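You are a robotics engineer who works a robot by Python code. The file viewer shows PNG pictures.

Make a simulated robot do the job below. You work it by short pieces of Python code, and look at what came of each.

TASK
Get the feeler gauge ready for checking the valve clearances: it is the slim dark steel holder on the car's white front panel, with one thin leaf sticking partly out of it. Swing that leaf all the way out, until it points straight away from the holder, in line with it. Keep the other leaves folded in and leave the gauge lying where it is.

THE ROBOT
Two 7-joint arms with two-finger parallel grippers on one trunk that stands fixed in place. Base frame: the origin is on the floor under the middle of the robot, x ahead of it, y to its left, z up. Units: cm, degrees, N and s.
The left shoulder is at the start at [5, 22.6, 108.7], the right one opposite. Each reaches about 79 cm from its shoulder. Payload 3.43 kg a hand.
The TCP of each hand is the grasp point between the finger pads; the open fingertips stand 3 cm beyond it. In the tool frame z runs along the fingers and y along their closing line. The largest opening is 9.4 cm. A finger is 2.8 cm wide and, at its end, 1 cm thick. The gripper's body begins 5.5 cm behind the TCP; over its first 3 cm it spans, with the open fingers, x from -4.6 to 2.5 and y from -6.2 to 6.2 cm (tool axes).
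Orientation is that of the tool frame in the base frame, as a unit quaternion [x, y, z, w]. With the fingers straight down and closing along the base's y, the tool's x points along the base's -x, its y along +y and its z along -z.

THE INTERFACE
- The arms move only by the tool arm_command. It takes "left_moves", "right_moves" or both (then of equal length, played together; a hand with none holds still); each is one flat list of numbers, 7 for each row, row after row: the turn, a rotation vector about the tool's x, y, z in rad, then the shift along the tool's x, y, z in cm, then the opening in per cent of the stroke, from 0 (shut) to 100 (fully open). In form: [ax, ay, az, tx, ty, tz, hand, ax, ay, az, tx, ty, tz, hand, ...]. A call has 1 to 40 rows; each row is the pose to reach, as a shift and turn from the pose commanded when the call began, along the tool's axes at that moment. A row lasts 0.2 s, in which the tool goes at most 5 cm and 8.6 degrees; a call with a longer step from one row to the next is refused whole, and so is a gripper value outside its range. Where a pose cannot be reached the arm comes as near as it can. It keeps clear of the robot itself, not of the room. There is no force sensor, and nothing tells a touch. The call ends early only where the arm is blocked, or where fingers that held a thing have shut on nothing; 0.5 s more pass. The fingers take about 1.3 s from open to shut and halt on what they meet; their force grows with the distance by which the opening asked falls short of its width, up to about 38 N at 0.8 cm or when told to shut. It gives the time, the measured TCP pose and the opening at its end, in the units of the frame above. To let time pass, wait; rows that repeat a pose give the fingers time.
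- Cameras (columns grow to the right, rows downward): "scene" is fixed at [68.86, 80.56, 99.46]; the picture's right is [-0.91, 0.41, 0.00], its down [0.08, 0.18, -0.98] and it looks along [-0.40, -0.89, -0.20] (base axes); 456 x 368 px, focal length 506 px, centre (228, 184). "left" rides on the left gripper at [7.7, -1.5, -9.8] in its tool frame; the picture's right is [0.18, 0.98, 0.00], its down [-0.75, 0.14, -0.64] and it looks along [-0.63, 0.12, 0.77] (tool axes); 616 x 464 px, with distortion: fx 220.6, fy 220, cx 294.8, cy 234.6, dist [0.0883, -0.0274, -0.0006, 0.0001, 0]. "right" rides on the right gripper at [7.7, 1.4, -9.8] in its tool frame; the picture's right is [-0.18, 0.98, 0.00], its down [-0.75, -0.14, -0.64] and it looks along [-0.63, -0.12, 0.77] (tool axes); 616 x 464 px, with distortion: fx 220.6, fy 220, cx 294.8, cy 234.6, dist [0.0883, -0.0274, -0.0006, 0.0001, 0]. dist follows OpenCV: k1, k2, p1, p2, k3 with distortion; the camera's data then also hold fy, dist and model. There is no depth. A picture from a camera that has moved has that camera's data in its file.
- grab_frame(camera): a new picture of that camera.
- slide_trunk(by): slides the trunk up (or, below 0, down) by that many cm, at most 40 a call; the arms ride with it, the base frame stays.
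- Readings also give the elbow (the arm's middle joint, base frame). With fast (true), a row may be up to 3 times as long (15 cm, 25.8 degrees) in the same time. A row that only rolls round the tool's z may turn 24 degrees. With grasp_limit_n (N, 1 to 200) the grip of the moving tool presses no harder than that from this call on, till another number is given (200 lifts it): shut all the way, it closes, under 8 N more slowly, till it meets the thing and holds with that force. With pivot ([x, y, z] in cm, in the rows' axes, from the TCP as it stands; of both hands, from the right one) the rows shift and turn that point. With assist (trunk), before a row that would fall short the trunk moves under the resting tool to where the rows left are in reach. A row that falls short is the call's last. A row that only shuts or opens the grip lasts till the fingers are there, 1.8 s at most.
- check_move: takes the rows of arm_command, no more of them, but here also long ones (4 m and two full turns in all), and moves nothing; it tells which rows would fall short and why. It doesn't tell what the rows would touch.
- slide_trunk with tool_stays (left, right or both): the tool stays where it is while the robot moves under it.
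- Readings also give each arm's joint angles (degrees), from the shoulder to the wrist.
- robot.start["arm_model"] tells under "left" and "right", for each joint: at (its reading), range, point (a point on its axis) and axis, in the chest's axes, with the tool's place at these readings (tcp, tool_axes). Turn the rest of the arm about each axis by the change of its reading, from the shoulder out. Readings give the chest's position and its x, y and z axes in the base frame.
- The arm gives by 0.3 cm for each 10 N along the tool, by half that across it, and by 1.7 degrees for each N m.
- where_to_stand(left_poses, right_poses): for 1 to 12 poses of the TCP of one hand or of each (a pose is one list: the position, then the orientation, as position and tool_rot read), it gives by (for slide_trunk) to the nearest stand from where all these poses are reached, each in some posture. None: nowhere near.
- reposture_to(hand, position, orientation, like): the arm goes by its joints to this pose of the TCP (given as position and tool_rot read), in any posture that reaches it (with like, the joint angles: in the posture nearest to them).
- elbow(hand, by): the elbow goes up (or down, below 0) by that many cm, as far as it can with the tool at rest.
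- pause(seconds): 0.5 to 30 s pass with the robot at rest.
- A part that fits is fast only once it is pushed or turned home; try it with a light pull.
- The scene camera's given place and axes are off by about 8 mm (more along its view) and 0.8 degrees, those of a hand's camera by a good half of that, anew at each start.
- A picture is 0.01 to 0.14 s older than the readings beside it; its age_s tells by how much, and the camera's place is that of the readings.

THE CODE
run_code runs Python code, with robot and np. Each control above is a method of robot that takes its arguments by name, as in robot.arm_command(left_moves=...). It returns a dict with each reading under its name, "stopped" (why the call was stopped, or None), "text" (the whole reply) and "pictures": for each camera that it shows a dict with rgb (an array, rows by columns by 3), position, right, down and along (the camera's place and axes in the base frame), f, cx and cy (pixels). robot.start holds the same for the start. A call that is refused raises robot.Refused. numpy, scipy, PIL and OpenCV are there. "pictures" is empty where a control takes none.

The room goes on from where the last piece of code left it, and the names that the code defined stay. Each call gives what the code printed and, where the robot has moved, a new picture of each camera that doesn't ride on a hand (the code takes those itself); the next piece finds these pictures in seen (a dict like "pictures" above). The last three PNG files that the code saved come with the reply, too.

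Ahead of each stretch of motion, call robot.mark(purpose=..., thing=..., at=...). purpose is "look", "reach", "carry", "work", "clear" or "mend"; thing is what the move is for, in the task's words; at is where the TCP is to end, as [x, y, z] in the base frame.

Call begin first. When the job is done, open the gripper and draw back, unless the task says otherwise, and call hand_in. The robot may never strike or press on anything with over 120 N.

Request:
begin()

```text
The code runs in /workdir/runs/start0.
clock: 0.0
left_position: [29.61, 31.68, 97.64]
left_tool_rot: [0.0, 1.0, -0.001, 0.0]
left_gripper_width: 9.37
left_joint angles: [-8.2, 103.9, 20.8, 133.4, 108.5, -89.3, 46.8]
left_elbow: [8.02, 51.87, 116.18]
right_position: [40.89, -0.38, 95.48]
right_tool_rot: [0.0, 1.0, 0.0, 0.0]
right_gripper_width: 9.41
right_joint angles: [106.9, 15.8, -98.9, 97.0, -74.3, 84.0, -100.8]
right_elbow: [33.54, -28.84, 117.16]
trunk travel left (down, up): [-11.5, 15.2]
chest position: [-0.03, 0.09, 108.73]
chest axes: [[1.0, 0.0004, 0.0], [-0.0004, 1.0, 0.0], [0.0, 0.0, 1.0]]
at 0 s; pictures: scene
```

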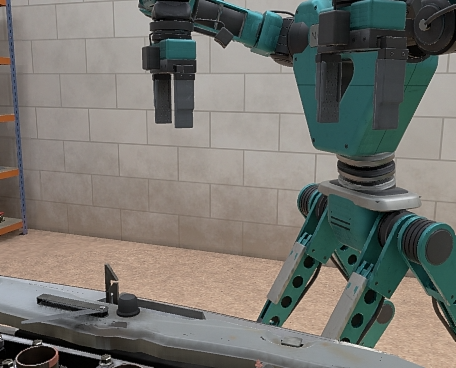

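```python
from PIL import Image
import cv2, json
print(robot.start.keys())
print(robot.start['arm_model'])
def grab(c, name=None, scale=1):
    r=robot.grab_frame(camera=c)
    p=r['pictures'][c]
    im=Image.fromarray(p['rgb'])
    if scale!=1: im=im.resize((im.width*scale,im.height*scale),Image.LANCZOS)
    im.save((name or c)+'.png')
    return p
S=grab('scene',scale=3);L=grab('left',scale=2);R0=grab('right',scale=2)
for p in (S,L,R0): print({k:v for k,v in p.items() if k!='rgb'})
```

```text
dict_keys(['stopped', 'text', 'clock', 'left_position', 'left_tool_rot', 'left_gripper_width', 'left_joint angles', 'left_elbow', 'right_position', 'right_tool_rot', 'right_gripper_width', 'right_joint angles', 'right_elbow', 'trunk travel left (down, up)', 'chest position', 'chest axes', 'pictures', 'arm_model'])
{'left': {'at': [-8.24, 103.92, 20.84, 133.38, 108.47, -89.26, 46.78], 'range': [[-66.0, 170.0], [-23.0, 147.0], [-147.0, 147.0], [2.0, 144.0], [-164.0, 164.0], [-115.0, 115.0], [-172.0, 172.0]], 'point': [[5.0, 16.12, 0.0], [5.0, 22.56, 0.0], [5.31, 31.41, 2.17], [8.0, 51.88, 7.65], [15.83, 46.31, 8.16], [29.51, 31.74, 7.92], [29.51, 31.74, 2.42]], 'axis': [[0.0, -1.0, 0.0], [0.9897, 0.0, -0.1433], [-0.0345, -0.9706, -0.2381], [0.2222, 0.2248, -0.9487], [-0.6846, 0.7288, 0.0124], [-0.7289, -0.6846, 0.0009], [0.0003, 0.0011, 1.0]], 'slides': [False, False, False, False, False, False, False], 'tcp': [29.51, 31.72, -11.08], 'tool_axes': [[-1.0, 0.0002, 0.0003], [0.0002, 1.0, -0.0011], [-0.0003, -0.0011, -1.0]]}, 'right': {'at': [106.86, 15.77, -98.93, 97.04, -74.31, 83.99, -100.84], 'range': [[-66.0, 170.0], [-23.0, 147.0], [-147.0, 147.0], [2.0, 144.0], [-164.0, 164.0], [-115.0, 115.0], [-172.0, 172.0]], 'point': [[5.0, -16.12, 0.0], [5.0, -22.56, 0.0], [13.39, -25.04,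 2.54], [33.58, -28.92, 8.34], [37.24, -20.04, 7.9], [40.98, -0.51, 5.81], [40.98, -0.5, 0.31]], 'axis': [[0.0, -1.0, 0.0], [0.2901, 0.0, -0.957], [0.921, -0.2718, 0.2792], [-0.2462, 0.1493, 0.9576], [0.1868, 0.9768, -0.1043], [-0.9822, 0.1879, 0.0005], [-0.0004, 0.0005, -1.0]], 'slides': [False, False, False, False, False, False, False], 'tcp': [40.97, -0.5, -13.19], 'tool_axes': [[-1.0, -0.0002, 0.0004], [-0.0002, 1.0, 0.0005], [-0.0004, 0.0005, -1.0]]}}
{'position': array([68.86, 80.56, 99.46]), 'right': array([-0.913,  0.408,  0.   ]), 'down': array([ 0.0812,  0.1816, -0.98  ]), 'along': array([-0.3998, -0.8947, -0.1989]), 'f': 505.5, 'cx': 228.0, 'cy': 184.0, 'age_s': 0.076}
{'position': array([ 21.78,  30.21, 107.43]), 'right': array([-1.830e-01,  9.831e-01,  1.000e-04]), 'down': array([0.754 , 0.1403, 0.6418]), 'along': array([ 0.631 ,  0.1175, -0.7669]), 'f': 220.6, 'cx': 294.8, 'cy': 234.6, 'fy': 220.0, 'dist': array([ 0.0883, -0.0274, -0.0006,  0.0001,  0.    ]), 'model': 'radial', 'age_s': 0.034}
{'position': array([ 33.18,   0.82, 105.23]), 'right': array([1.818e-01, 9.833e-01, 7.000e-04]), 'down': array([ 0.7542, -0.1398,  0.6417]), 'along': array([ 0.6311, -0.1162, -0.7669]), 'f': 220.6, 'cx': 294.8, 'cy': 234.6, 'fy': 220.0, 'dist': array([ 0.0883, -0.0274, -0.0006,  0.0001,  0.    ]), 'model': 'radial', 'age_s': 0.045}
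at 0 s; pictures: scene.png, left.png, right.png
```

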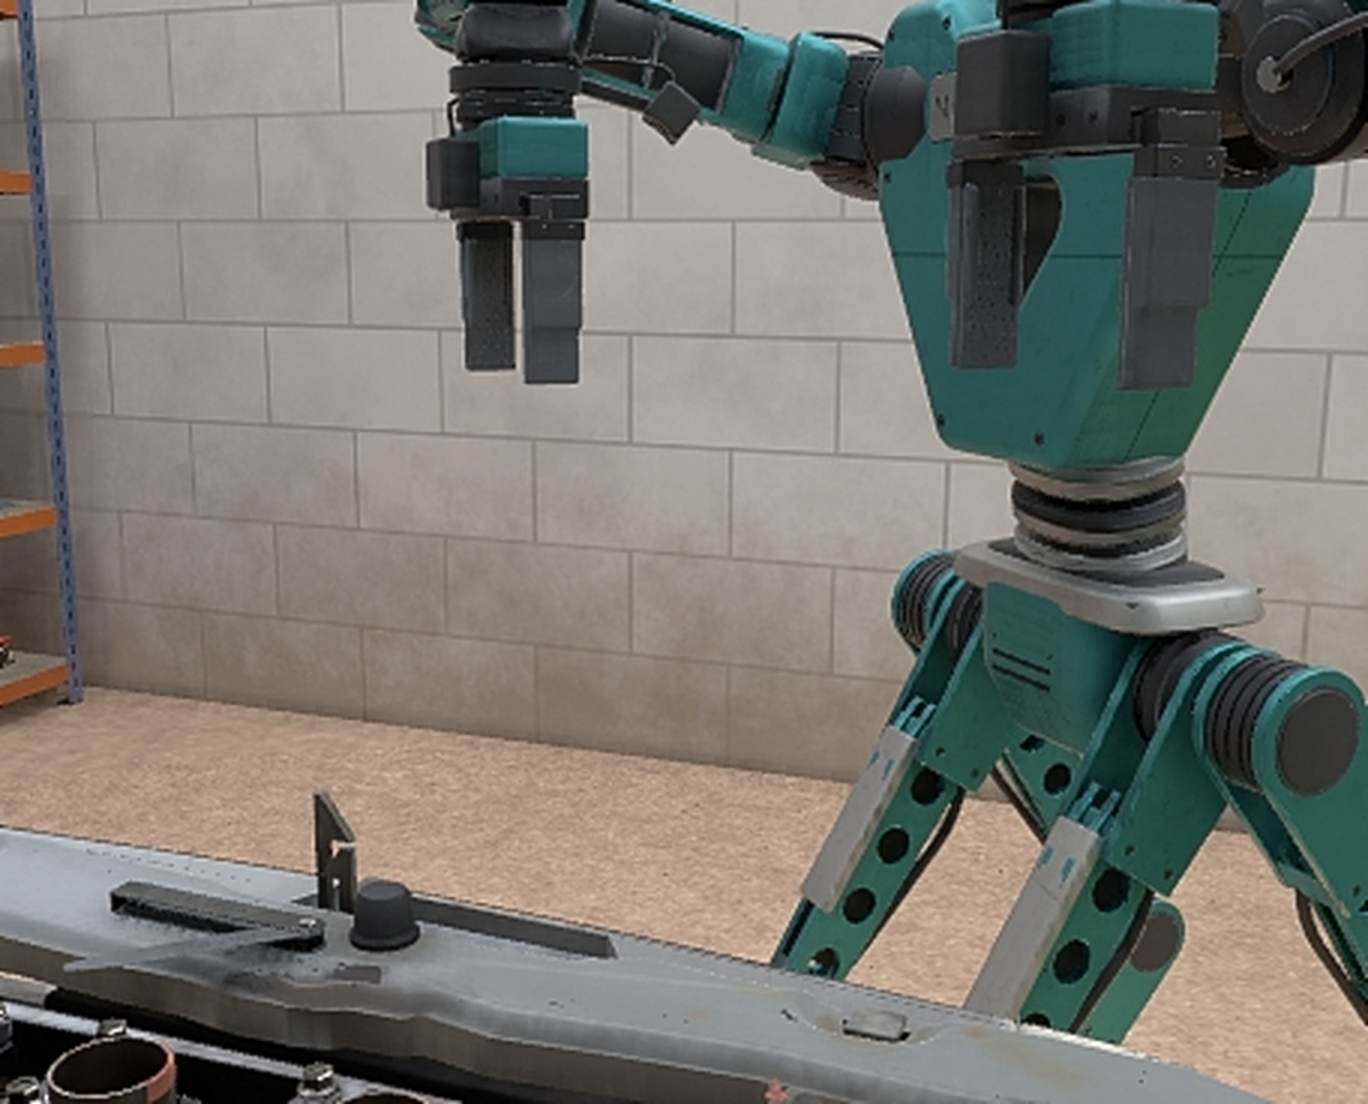

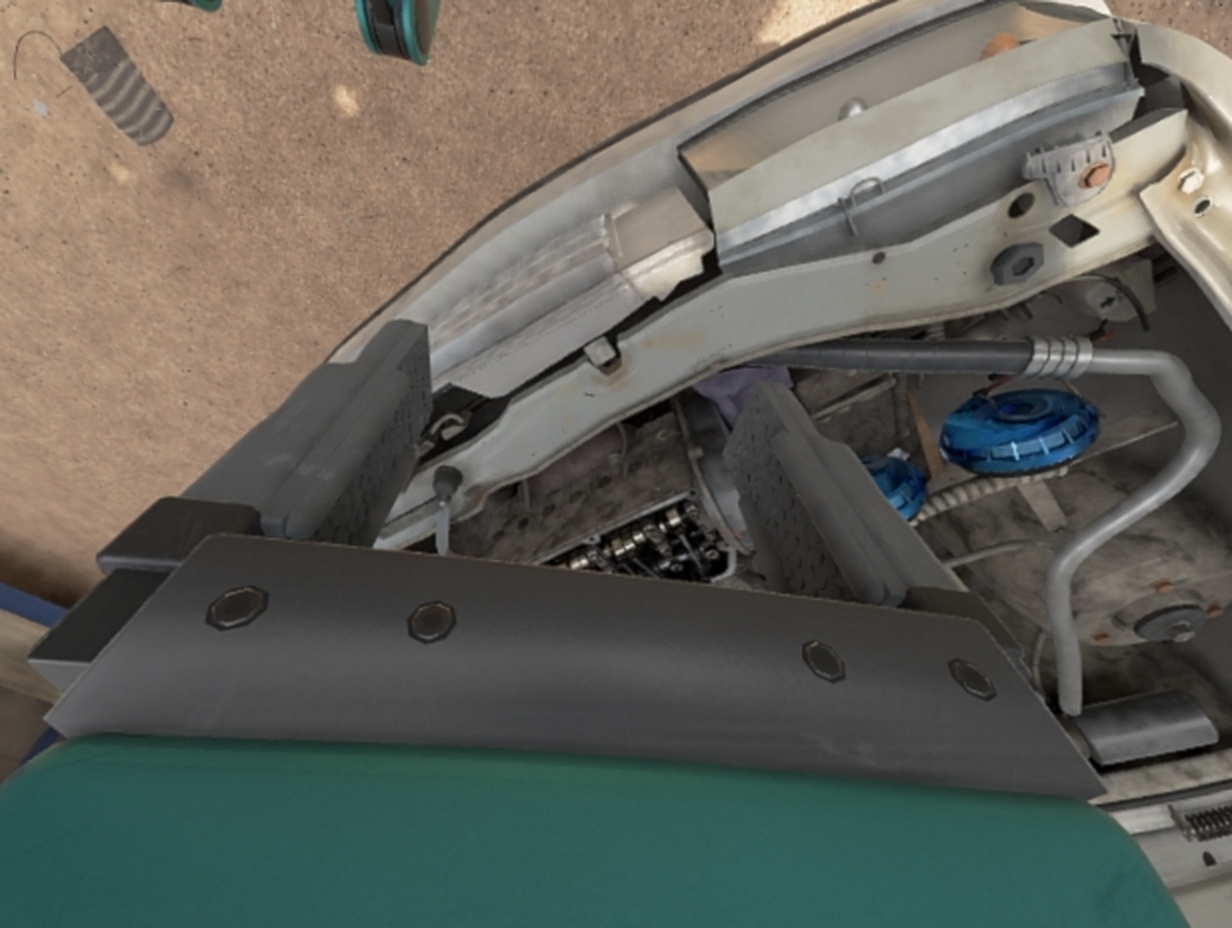

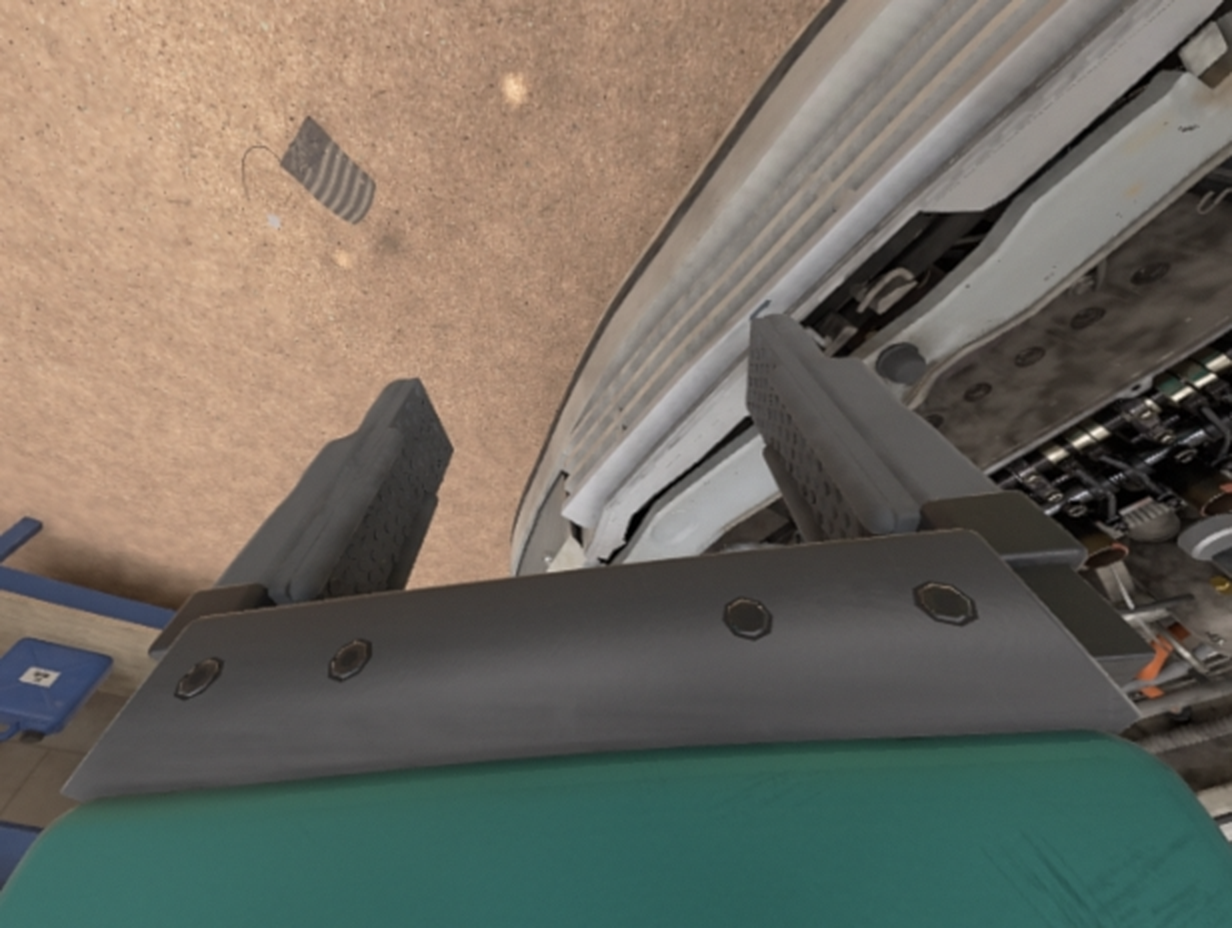

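```python
def crop(p,box,scale,name,grid=None):
    im=Image.fromarray(p['rgb']).crop(box)
    im=im.resize((im.width*scale,im.height*scale),Image.BICUBIC)
    im.save(name+'.png')
crop(S,(10,250,170,350),8,'a')
crop(L,(180,190,260,290),10,'b')
crop(R0,(390,110,490,230),8,'c')
def ray(p,u,v):
    if 'dist' in p:
        K=np.array([[p['f'],0,p['cx']],[0,p['fy'],p['cy']],[0,0,1]])
        x,y=cv2.undistortPointsIter(np.array([[[u,v]]],float),K,np.array(p['dist']),None,None,(3,100,1e-9))[0,0]
    else:
        x=(u-p['cx'])/p['f'];y=(v-p['cy'])/p['f']
    d=p['along']+x*p['right']+y*p['down']
    return np.array(p['position']),d/np.linalg.norm(d)
def tri(obs):
    A=np.zeros((3,3));b=np.zeros(3);rs=[]
    for p,u,v in obs:
        o,d=ray(p,u,v);M=np.eye(3)-np.outer(d,d);A+=M;b+=M@o;rs.append((o,M))
    X=np.linalg.solve(A,b)
    return X,[round(float(np.linalg.norm(M@(X-o))),2) for o,M in rs]
def onz(p,u,v,z):
    o,d=ray(p,u,v);return o+d*(z-o[2])/d[2]
def proj(p,X):
    d=np.array(X)-p['position'];x=d@p['right']/(d@p['along']);y=d@p['down']/(d@p['along'])
    if 'dist' in p:
        k1,k2,p1,p2,k3=p['dist'];r2=x*x+y*y;k=1+k1*r2+k2*r2*r2+k3*r2**3
        x,y=x*k+2*p1*x*y+p2*(r2+2*x*x),y*k+p1*(r2+2*y*y)+2*p2*x*y
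    return np.array([p['cx']+p['f']*x,p['cy']+p.get('fy',p['f'])*y])
print(tri([(S,128,296),(L,224,238),(R0,451,180)]))
print(tri([(S,292,340),(L,300,175),(R0,604,25)]))
```

```text
(array([54.76051301, 21.31670949, 72.41713417]), [1.42, 0.43, 1.12])
(array([38.83567626, 34.42977821, 70.13544588]), [1.15, 0.25, 1.09])
at 0 s; pictures: a.png, b.png, c.png
```

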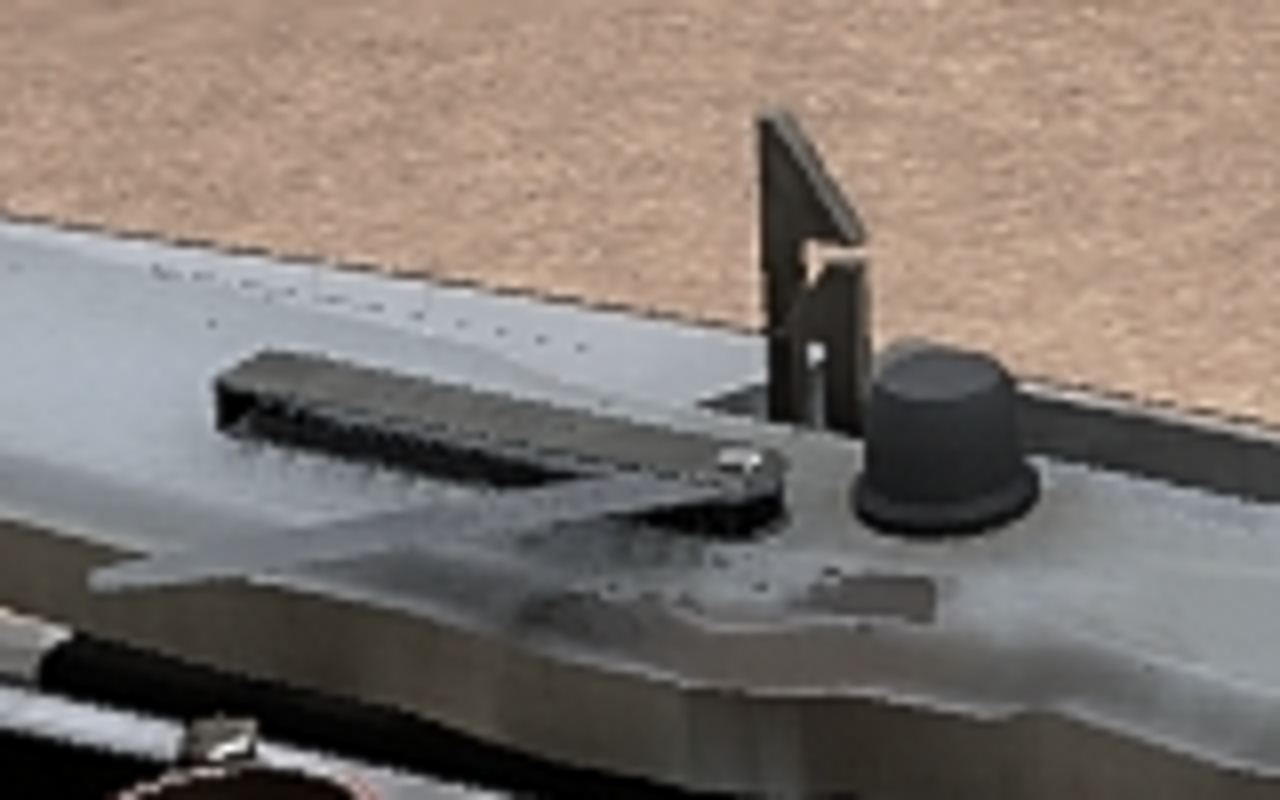

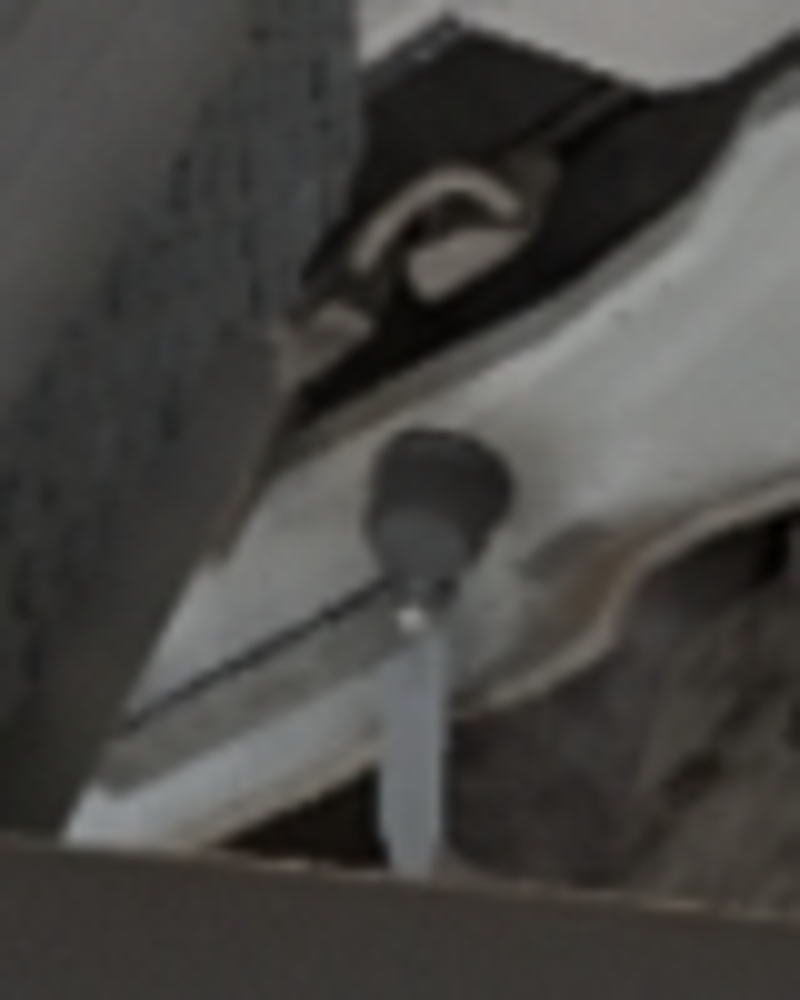

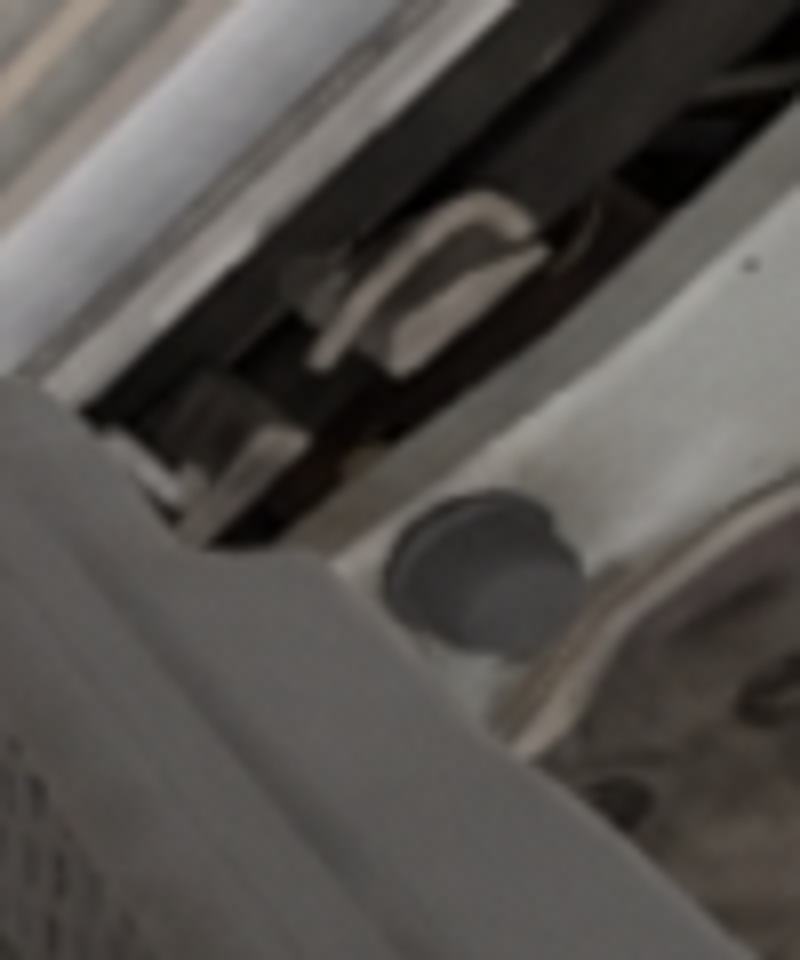

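```python
np.set_printoptions(precision=2,suppress=True)
print('pivot',tri([(S,102,307),(L,220.5,251)]))
print('end',tri([(S,40.2,295.6),(L,190,266.5)]))
print('knobtop',tri([(S,127,296.4),(L,222,244),(R0,455.1,185.7)]), tri([(L,222,244),(R0,455.1,185.7)]),tri([(S,127,296.4),(L,222,244)]))
print('knobbase',tri([(S,127.8,311),(L,223.6,237.6),(R0,448.2,179.7)]))
print('latchtop',tri([(S,106,264),(L,215.5,216.5),(R0,429.2,155)]))
for z in (70,71,72):
  print(z,'tip',onz(S,21,322,z),'piv',onz(S,102,307,z),onz(L,220.5,251,z),'leafL',onz(L,221,277,z),'end',onz(S,40.2,295.6,z),onz(L,190,266.5,z))
```

```text
pivot (array([59.12, 20.19, 71.63]), [0.11, 0.11])
end (array([65.91, 13.  , 71.43]), [0.16, 0.16])
knobtop (array([55.34, 21.55, 73.08]), [0.93, 0.52, 1.11]) (array([53.7 , 21.38, 74.5 ]), [0.19, 0.19]) (array([56.  , 20.78, 72.66]), [0.19, 0.19])
knobbase (array([55.28, 21.45, 71.11]), [0.95, 0.58, 1.15])
latchtop (array([52.52, 17.74, 72.45]), [6.39, 3.24, 3.34])
70 tip [68.62 16.63 70.  ] piv [58.59 16.42 70.  ] [60.68 19.8  70.  ] leafL [70.27 19.71 70.  ] end [65.83  9.18 70.  ] [67.42 12.44 70.  ]
71 tip [68.63 18.8  71.  ] piv [58.94 18.6  71.  ] [59.64 20.08 71.  ] leafL [68.98 19.99 71.  ] end [65.93 11.6  71.  ] [66.2  12.91 71.  ]
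72 tip [68.64 20.97 72.  ] piv [59.29 20.77 72.  ] [58.6  20.36 72.  ] leafL [67.68 20.27 72.  ] end [66.04 14.02 72.  ] [64.98 13.39 72.  ]
at 0 s; pictures: none, as the robot has not moved
```

```python
from scipy.spatial.transform import Rotation as Rot, Slerp
def projN(p,X):
    d=X-p['position'];w=d@p['along'];x=d@p['right']/w;y=d@p['down']/w
    if 'dist' in p:
        k1,k2,p1,p2,k3=p['dist'];r2=x*x+y*y;k=1+k1*r2+k2*r2*r2+k3*r2**3
        x,y=x*k+2*p1*x*y+p2*(r2+2*x*x),y*k+p1*(r2+2*y*y)+2*p2*x*y
    return p['cx']+p['f']*x,p['cy']+p.get('fy',p['f'])*y
def ortho(p,z,x0,x1,y0,y1,s=20,name=None,step=5):
    # picture: up=+x, left=+y
    xs=x1-np.arange(int((x1-x0)*s))/s; ys=y1-np.arange(int((y1-y0)*s))/s
    Y,X=np.meshgrid(ys,xs);P=np.stack([X,Y,np.full_like(X,z)],-1)
    u,v=projN(p,P)
    im=cv2.remap(np.ascontiguousarray(p['rgb']),u.astype('f4'),v.astype('f4'),cv2.INTER_CUBIC)
    if step:
      for x in range(int(np.ceil(x0/step)*step),int(x1)+1,step):
        for y in range(int(np.ceil(y0/step)*step),int(y1)+1,step):
            c=(int((y1-y)*s),int((x1-x)*s));cv2.drawMarker(im,c,(255,255,0),cv2.MARKER_CROSS,7,1)
            cv2.putText(im,f'{x},{y}',(c[0]+3,c[1]-3),0,0.35,(255,255,0),1)
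    if name: Image.fromarray(im).save(name+'.png')
    return im
ortho(L,71,25,75,-5,45,18,'a');ortho(R0,71,25,75,-5,45,18,'b');ortho(S,71,25,75,-5,45,18,'c')
R_down=Rot.from_quat([0,1,0,0])
def ori(yaw,tilt=0,az=0):
    # yaw about vertical, then the fingers lean by tilt toward azimuth az
    ax=np.array([np.sin(np.radians(az)),-np.cos(np.radians(az)),0])
    return Rot.from_rotvec(ax*np.radians(tilt))*Rot.from_euler('z',yaw,degrees=True)*R_down
print(ori(44,45,44).as_matrix())
for t in (35,40,45,50,55):
    R=ori(44,t,44);p=np.array([63.7,15.3,71.6])-R.apply([1.4,0,3])
    r=robot.where_to_stand(right_poses=[list(p)+list(R.as_quat())]);print(t,r['text'])
```

```text
[[-0.51 -0.69  0.51]
 [-0.49  0.72  0.49]
 [-0.71 -0.   -0.71]]
35 by: None
40 by: None
45 by: -10.0
50 by: -10.0
55 by: -10.0
at 0 s; pictures: scene, a.png, b.png, c.png
```

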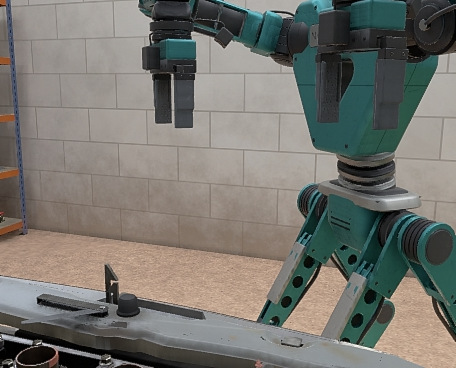

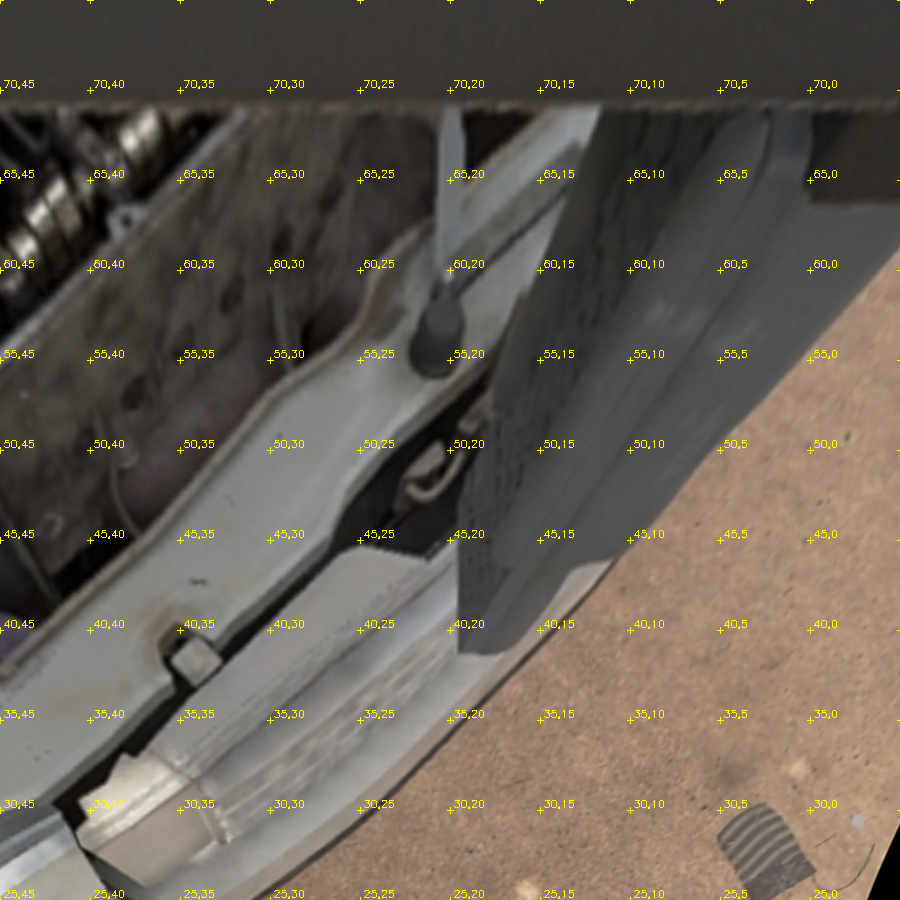

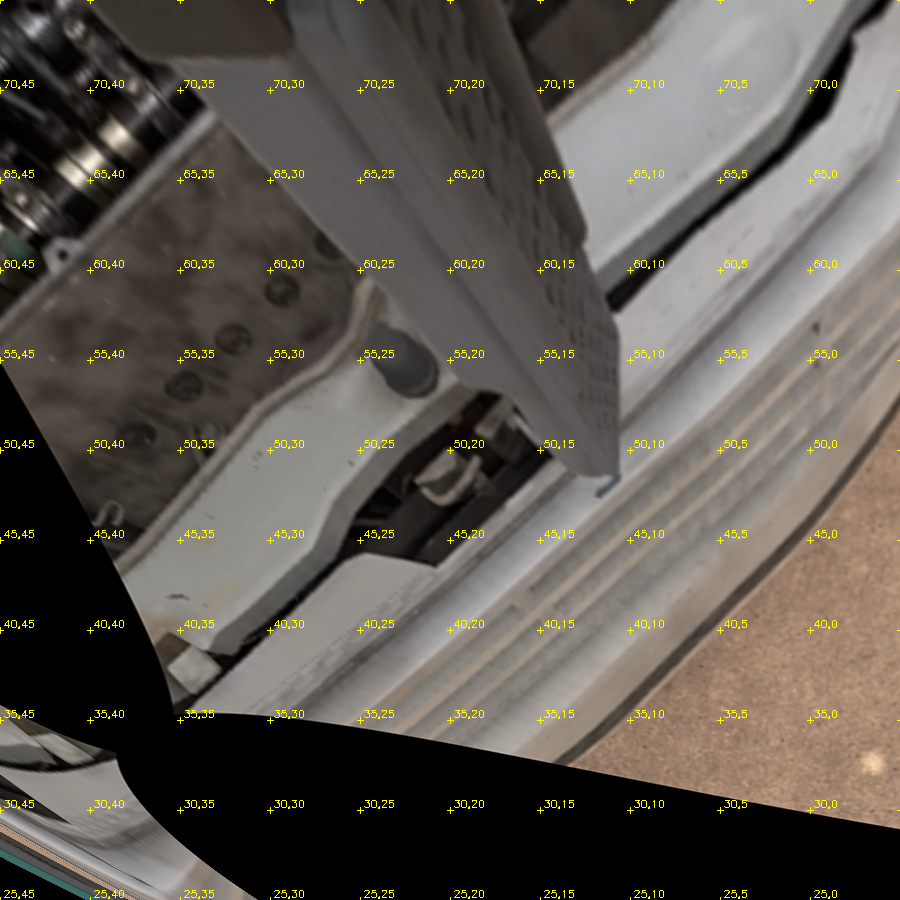

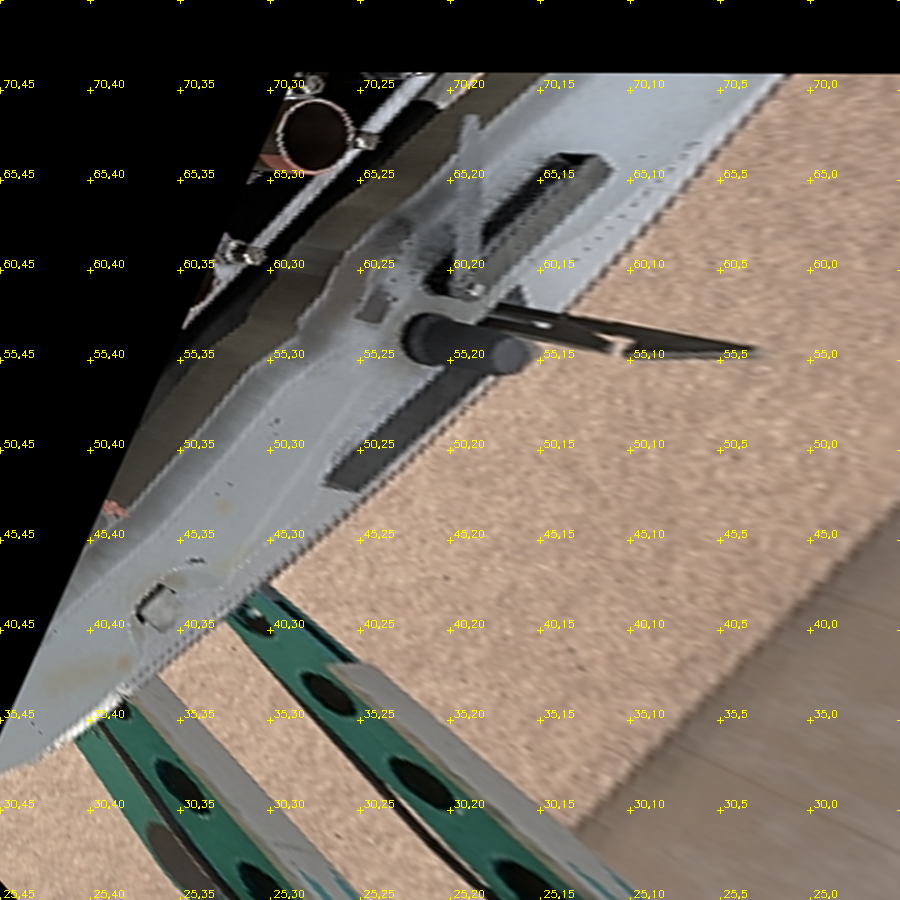

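```python
from scipy.optimize import least_squares
AM=robot.start['arm_model']
def fk(h,q,chest=(0,0.05,108.73)):
    m=AM[h];R=np.eye(3);t=np.zeros(3);pts=[]
    for i in range(7):
        p=np.array(m['point'][i]);a=np.array(m['axis'][i]);a/=np.linalg.norm(a)
        pts.append(R@p+t+chest)
        Ri=Rot.from_rotvec(a*np.radians(q[i]-m['at'][i])).as_matrix()
        t=R@(p-Ri@p)+t;R=R@Ri
    return R@np.array(m['tcp'])+t+chest,Rot.from_matrix(R@np.array(m['tool_axes']).T),np.array(pts)
for h in AM:
    P=np.array(AM[h]['point']);print(h,np.linalg.norm(P[3]-P[1]),np.linalg.norm(P[5]-P[3]))
    for e in (2,10,20,30,40,50):
        q=list(AM[h]['at']);q[3]=e;_,_,p=fk(h,q);print(e,np.linalg.norm(p[5]-p[1]).round(1),end='; ')
cmd={h:(np.array(robot.start[h+'_position']),Rot.from_quat(robot.start[h+'_tool_rot'])) for h in ('left','right')}
def row(h,p,R,g):
    p0,R0_=cmd[h]
    return list((R0_.inv()*R).as_rotvec())+list(R0_.inv().apply(np.array(p)-p0))+[g]
for t in (40,45,50,55):
    R=ori(44,t,44);p=np.array([63.7,15.3,71.6])-R.apply([1.4,0,3])
    w=p-R.apply([0,0,19])
    print(t,np.linalg.norm(w-[5,-22.5,108.7]),np.linalg.norm(w-[5,-22.5,98.7]),robot.check_move(right_moves=row('right',p,R,30))['text'])
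for t in (10,15,20,25,30):
    R=ori(0,t,0);p=np.array([66.5,18,71])-R.apply([0,0,3])
    w=p-R.apply([0,0,19])
    print(t,np.linalg.norm(w-[5,22.6,108.7]),np.linalg.norm(w-[5,22.6,98.7]),robot.check_move(left_moves=row('left',p,R,30))['text'])
```

```text
left 30.4497110002706 29.468162480887745
2 59.8; 10 59.9; 20 59.6; 30 58.8; 40 57.5; 50 55.9; right 30.443744841921138 29.466743966716106
2 59.8; 10 59.9; 20 59.6; 30 58.8; 40 57.5; 50 55.9; 40 60.24647200114996 57.81604445678482 right hand would fall short: row 1 (row 1: joint 7 at its end (1 is at the shoulder); short by 1.8 cm and 3.0 degrees; the last pose is in reach with the trunk moved by -5.0 cm; with assist the robot looks for a place from which the rows are in reach)
45 59.279452137250075 56.59487096272795 right hand would fall short: row 1 (row 1: joint 7 at its end (1 is at the shoulder); short by 0.7 cm and 1.0 degrees; another posture of the arm reaches the last pose; with assist the robot looks for a place from which the rows are in reach)
50 58.506386925582206 55.54523475290518 every row is in reach
55 57.94102153855366 54.68520701401514 every row is in reach
10 60.04339206387857 58.17666492556967 left hand would fall short: row 1 (row 1: joint 1, 2 at its end (1 is at the shoulder); short by 17.7 cm and 4.0 degrees; another posture of the arm reaches the last pose; with assist the robot looks for a place from which the rows are in reach)
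15 58.361441922765 56.36546164870347 left hand would fall short: row 1 (row 1: joint 1, 2 at its end (1 is at the shoulder); short by 16.9 cm and 6.0 degrees; another posture of the arm reaches the last pose; with assist the robot looks for a place from which the rows are in reach)
20 56.78407675397281 54.62505035189327 left hand would fall short: row 1 (row 1: joint 1, 2 at its end (1 is at the shoulder); short by 16.1 cm and 7.0 degrees; another posture of the arm reaches the last pose; with assist the robot looks for a place from which the rows are in reach)
25 55.3327355784374 52.97628764729932 left hand would fall short: row 1 (row 1: joint 1, 2 at its end (1 is at the shoulder); short by 15.5 cm and 9.0 degrees; another posture of the arm reaches the last pose; with assist the robot looks for a place from which the rows are in reach)
30 54.02903904570553 51.44111427513527 left hand would fall short: row 1 (row 1: joint 1, 2 at its end (1 is at the shoulder); short by 14.9 cm and 10.0 degrees; another posture of the arm reaches the last pose; with assist the robot looks for a place from which the rows are in reach)
at 0 s; pictures: scene
```

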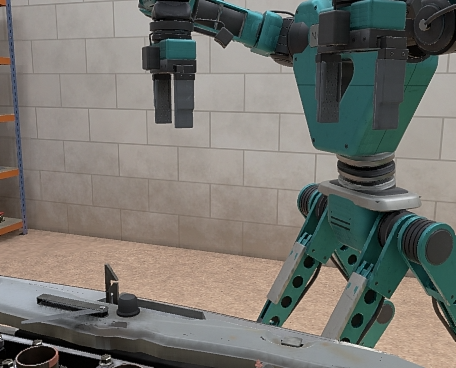

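```python
crop(S,(130,0,220,135),7,'a');crop(S,(295,0,425,135),7,'b')
def ik(h,p,R,q0,chest=(0,0.05,108.73),w=0.002):
    lo,hi=np.array(AM[h]['range']).T
    def f(q):
        pp,RR,_=fk(h,q,chest)
        return np.r_[pp-p,20*(RR*R.inv()).as_rotvec(),w*(q-q0)]
    s=least_squares(f,np.clip(q0,lo+1,hi-1),bounds=(lo,hi))
    return s.x,np.linalg.norm(s.fun[:6]),fk(h,s.x,chest)[2][3]
PV=np.array([59.1,20.2,71.6]);HA=-46
def hf(a,p,h=0):
    c,s=np.cos(np.radians(HA)),np.sin(np.radians(HA))
    return PV+np.array([a*c-p*s,a*s+p*c,h])
RR=ori(-136,50,44);pR=hf(6,0)-RR.apply([-1.4,0,3])
RL=ori(-46,25,-46);pL=hf(6.7,3.7,-0.7)-RL.apply([1.4,0,3])
print(pR,pL)
ch=(0,0.05,98.73)
print(ik('right',pR,RR,np.array([85,-10,-60,50,-60,30,0.]),ch))
print(ik('left',pL,RL,np.array([80,25,60,50,60,-60,0.]),ch))
up=np.array([0,0,10.])
for dz in (8,0):
    print(dz,'R',robot.check_move(right_moves=row('right',pR+up+[0,0,dz],RR,20))['text'])
    print(dz,'L',robot.check_move(left_moves=row('left',pL+up+[0,0,dz],RL,0))['text'])
RE=ori(-46);pE=hf(-7,1.65,-0.7)-RE.apply([0,0,3])
RM=ori(-46,18,-46);pM=hf(0.65,7,-0.7)-RM.apply([1.4,0,3])
P=lambda p,R:list(p)+list(R.as_quat())
print(robot.where_to_stand(left_poses=[P(pL,RL),P(pM,RM),P(pE,RE)],right_poses=[P(pR,RR)]*3)['text'])
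print(robot.where_to_stand(left_poses=[P(pL,RL),P(pM,RM),P(pE,RE)])['text'])
print(robot.where_to_stand(right_poses=[P(pR,RR)])['text'])
```

```text
[62.26 14.91 74.6 ] [66.42 17.95 74.21]
(array([  77.03,   -3.94,  -92.69,   52.05, -117.79,   32.83,   24.25]), np.float64(0.0031154320459279277), array([ 34.38, -18.43,  91.87]))
(array([ 59.33,   3.98,  -6.35,  47.51,  24.87, -88.02, -41.74]), np.float64(0.0007161874126661943), array([32.1 , 24.5 , 84.98]))
8 R every row is in reach
8 L left hand would fall short: row 1 (row 1: joint 1, 2 at its end (1 is at the shoulder); short by 6.7 cm and 9.0 degrees; another posture of the arm reaches the last pose; with assist the robot looks for a place from which the rows are in reach)
0 R every row is in reach
0 L left hand would fall short: row 1 (row 1: joint 1, 2 at its end (1 is at the shoulder); short by 9.6 cm and 12.0 degrees; another posture of the arm reaches the last pose; with assist the robot looks for a place from which the rows are in reach)
by: -10.0
by: -10.0
by: -10.0
at 0 s; pictures: scene, a.png, b.png
```

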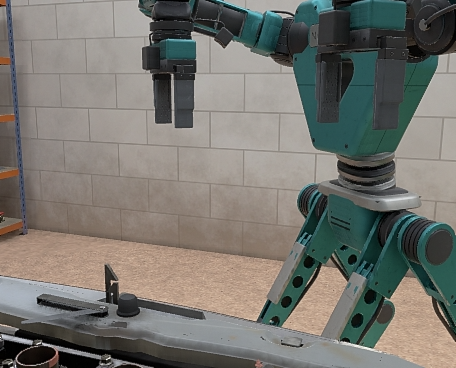

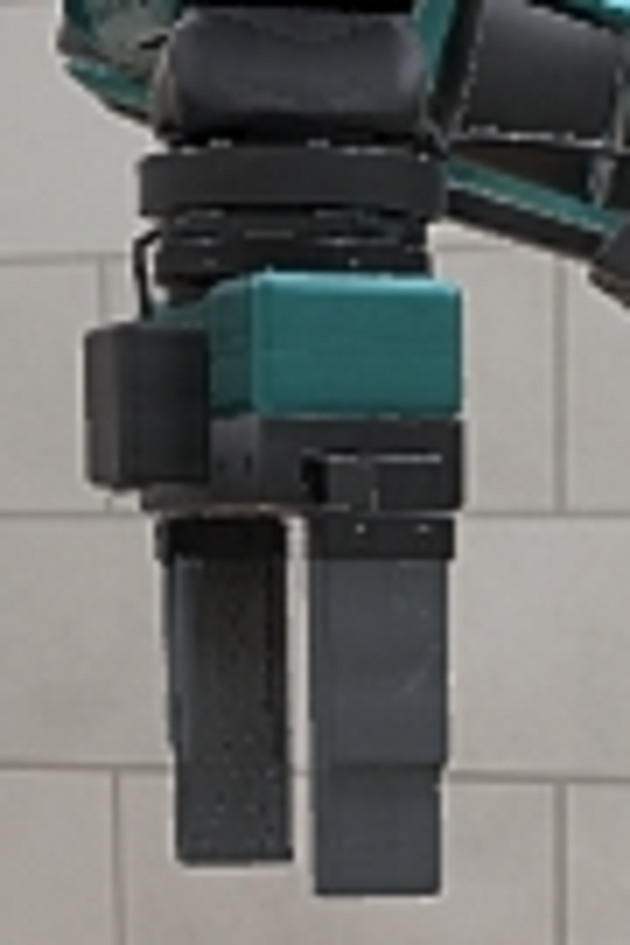

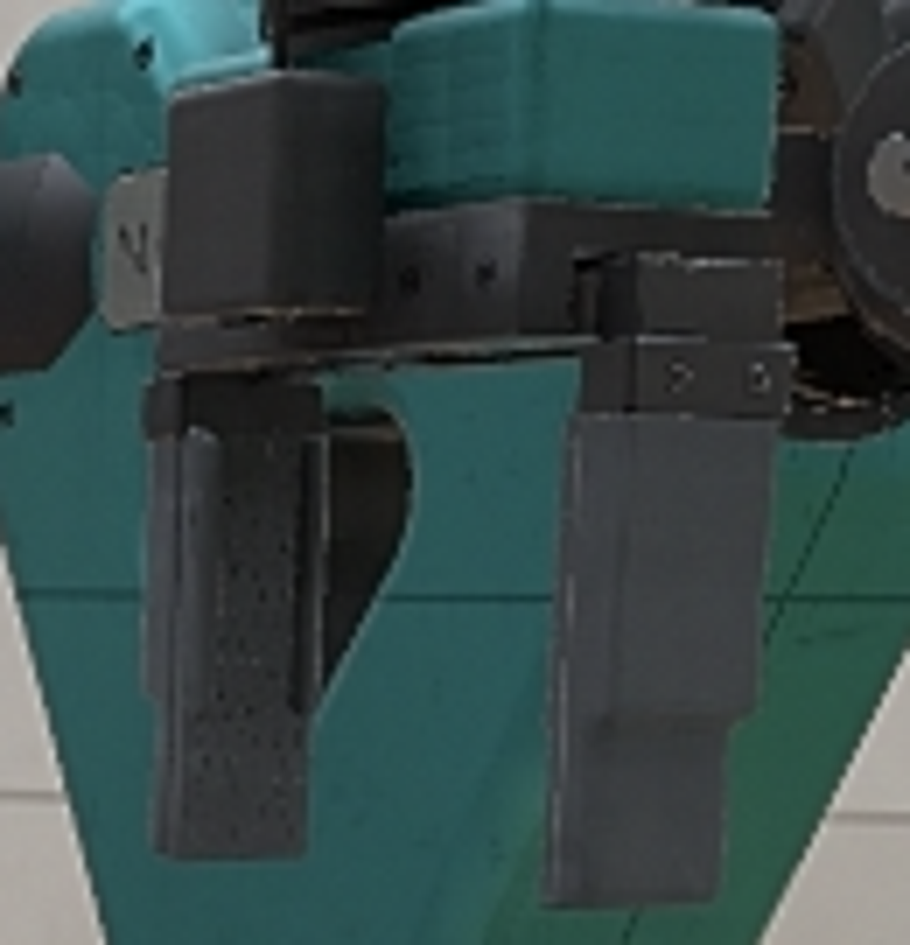

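```python
pics={'S0':S,'L0':L,'R0':R0}
poses={'L0':cmd['left'],'R0':cmd['right']}
def meas(r,h): return np.array(r[h+'_position']),Rot.from_quat(r[h+'_tool_rot'])
robot.mark(purpose='reach',thing='feeler gauge holder',at=[float(v) for v in pR])
r=robot.slide_trunk(by=-10);print(r['text'])
for h in cmd: cmd[h]=meas(r,h)
pics['L1']=grab('left','a',2);pics['R1']=grab('right','b',2)
poses['L1']=cmd['left'];poses['R1']=cmd['right']
```

```text
clock: 1.8
left_position: [29.46, 31.84, 87.75]
left_tool_rot: [0.0, 1.0, 0.0, 0.0]
left_gripper_width: 9.37
left_joint angles: [-8.2, 104.0, 20.8, 133.4, 108.5, -89.2, 46.8]
left_elbow: [7.79, 51.72, 106.65]
right_position: [40.9, -0.43, 85.65]
right_tool_rot: [0.0, 1.0, 0.001, 0.0]
right_gripper_width: 9.41
right_joint angles: [106.9, 15.8, -98.9, 97.1, -74.3, 83.9, -100.9]
right_elbow: [33.5, -28.66, 107.36]
trunk travel left (down, up): [-1.5, 25.2]
chest position: [-0.08, -0.02, 98.75]
chest axes: [[1.0, 0.0, 0.0], [0.0, 1.0, 0.0], [0.0, 0.0, 1.0]]
at 2 s; pictures: scene, a.png, b.png
```

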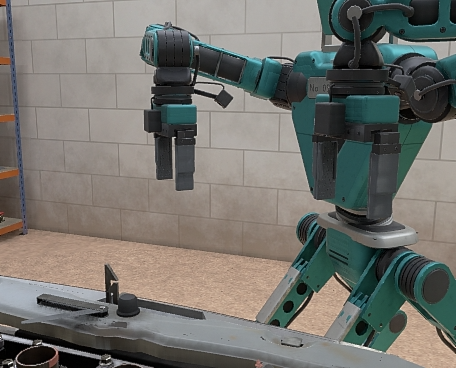

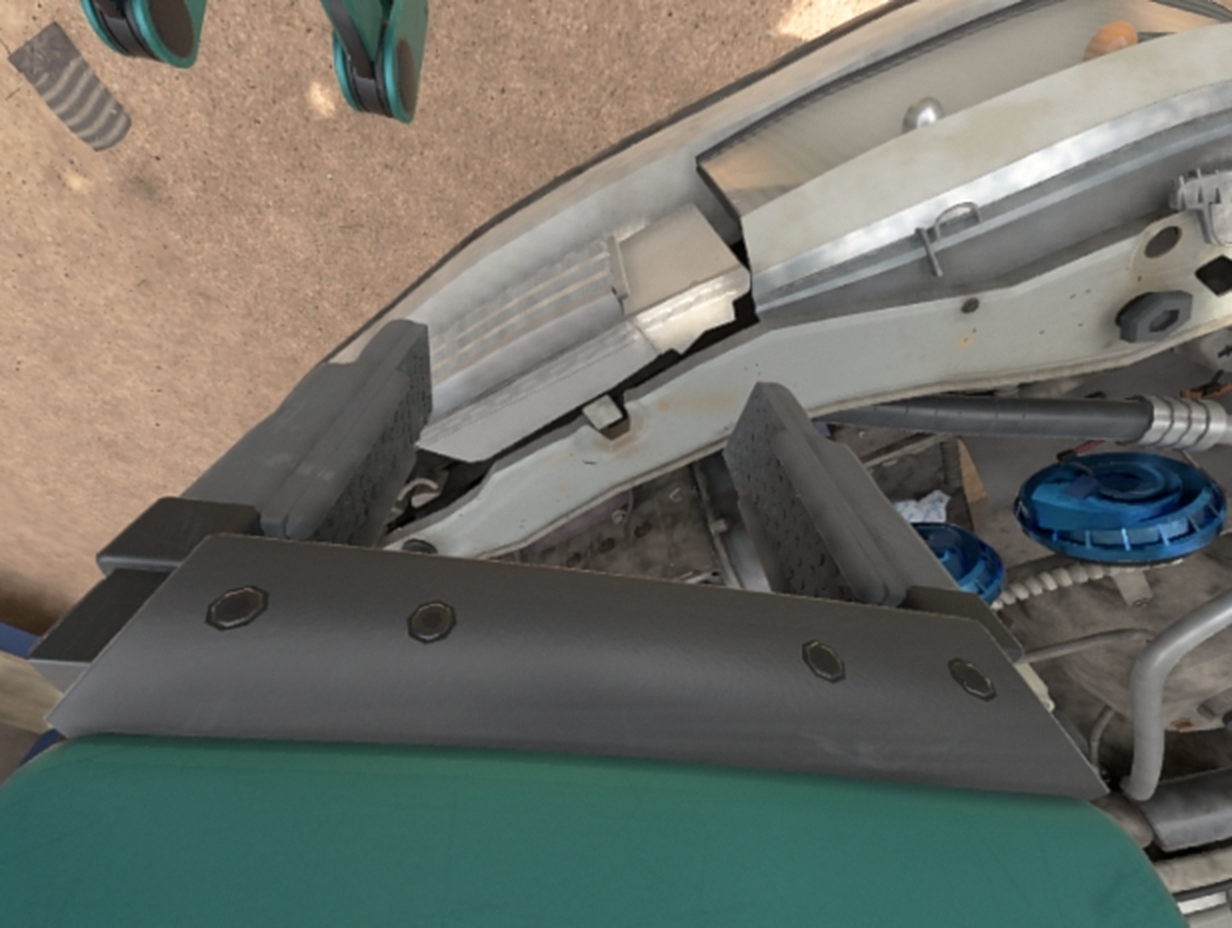

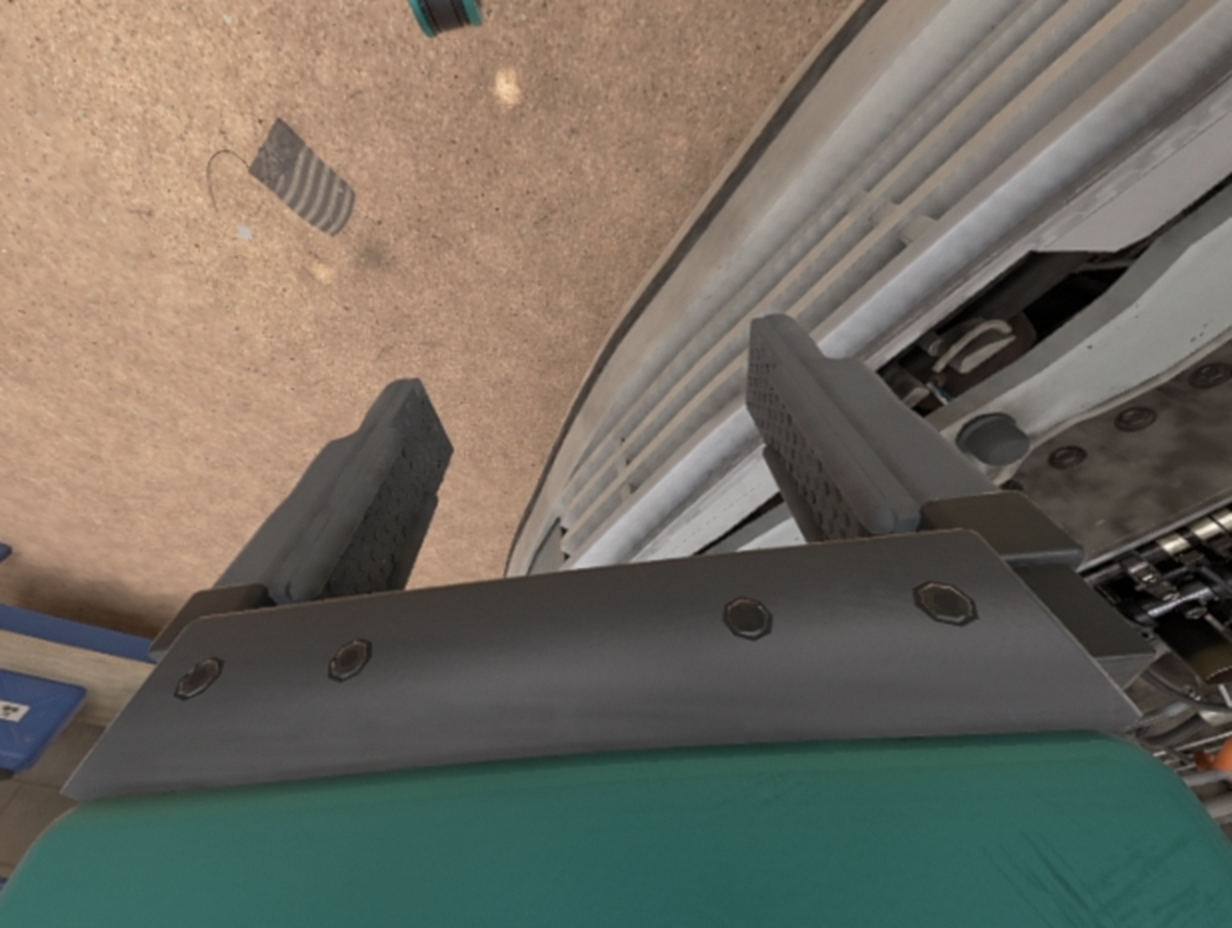

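```python
pics['S1']=seen['scene']
def prof(n,ramp=0.25):
    t=(np.arange(n)+0.5)/n;v=np.minimum(1,np.minimum(t,1-t)/ramp);s=np.cumsum(v);return s/s[-1]
grip={'left':100,'right':100}
def line(h,p,R,g,n,ramp=0.25):
    p0,R0_=cmd[h];sl=Slerp([0,1],Rot.concatenate([R0_,R]))
    return [(p0+(np.array(p)-p0)*s,sl(s if s<1 else 1),grip[h]+(g-grip[h])*min(1,s*1.5)) for s in prof(n,ramp)]
def rows(h,path): return [float(v) for w in path for v in row(h,*w)]
def check(**k): return robot.check_move(**{h+'_moves':rows(h,k[h]) for h in k})['text']
def go(**k):
    global last
    r=robot.arm_command(**{h+'_moves':rows(h,k[h]) for h in k});last=r
    print(r['text'])
    for h in k:
        cmd[h]=(k[h][-1][0],k[h][-1][1]);grip[h]=k[h][-1][2]
        m=meas(r,h);print(h,'meas-cmd',m[0]-cmd[h][0],np.degrees((m[1]*cmd[h][1].inv()).as_rotvec()))
    if r['stopped']: print('STOPPED',r['stopped'])
    return r
hovR=pR+(hf(0,-1.5,8)-PV)
path=line('right',hovR,RR,25,22,0.2)
t=check(right=path);print(t)
if 'every row' in t:
    robot.mark(purpose='reach',thing='feeler gauge holder',at=[float(v) for v in pR])
    r=go(right=path)
    pics['R2']=grab('right','a',2);poses['R2']=meas(r,'right')
    ortho(pics['R2'],71.6,48,73,5,32,36,'b')
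```

```text
every row is in reach
clock: 6.7
left_position: [29.52, 31.73, 87.65]
left_tool_rot: [0.0, 1.0, -0.001, 0.0]
left_gripper_width: 9.37
left_joint angles: [-8.1, 104.0, 20.8, 133.3, 108.6, -89.4, 46.8]
left_elbow: [8.2, 52.11, 106.4]
right_position: [61.3, 13.81, 82.37]
right_tool_rot: [0.841, 0.339, 0.391, -0.155]
right_gripper_width: 2.37
right_joint angles: [97.0, -0.7, -110.3, 63.5, -101.5, 29.4, 35.1]
right_elbow: [35.6, -20.29, 101.74]
right joints allow a turn about the tool's z of: [180.0, -210.0]
trunk travel left (down, up): [-1.5, 25.2]
chest position: [0.06, -0.02, 98.62]
chest axes: [[1.0, 0.0, 0.0], [0.0, 1.0, 0.0], [0.0, 0.0, 1.0]]
right meas-cmd [ 0.12 -0.06 -0.23] [-0.34 -0.01 -0.21]
at 7 s; pictures: scene, a.png, b.png
```

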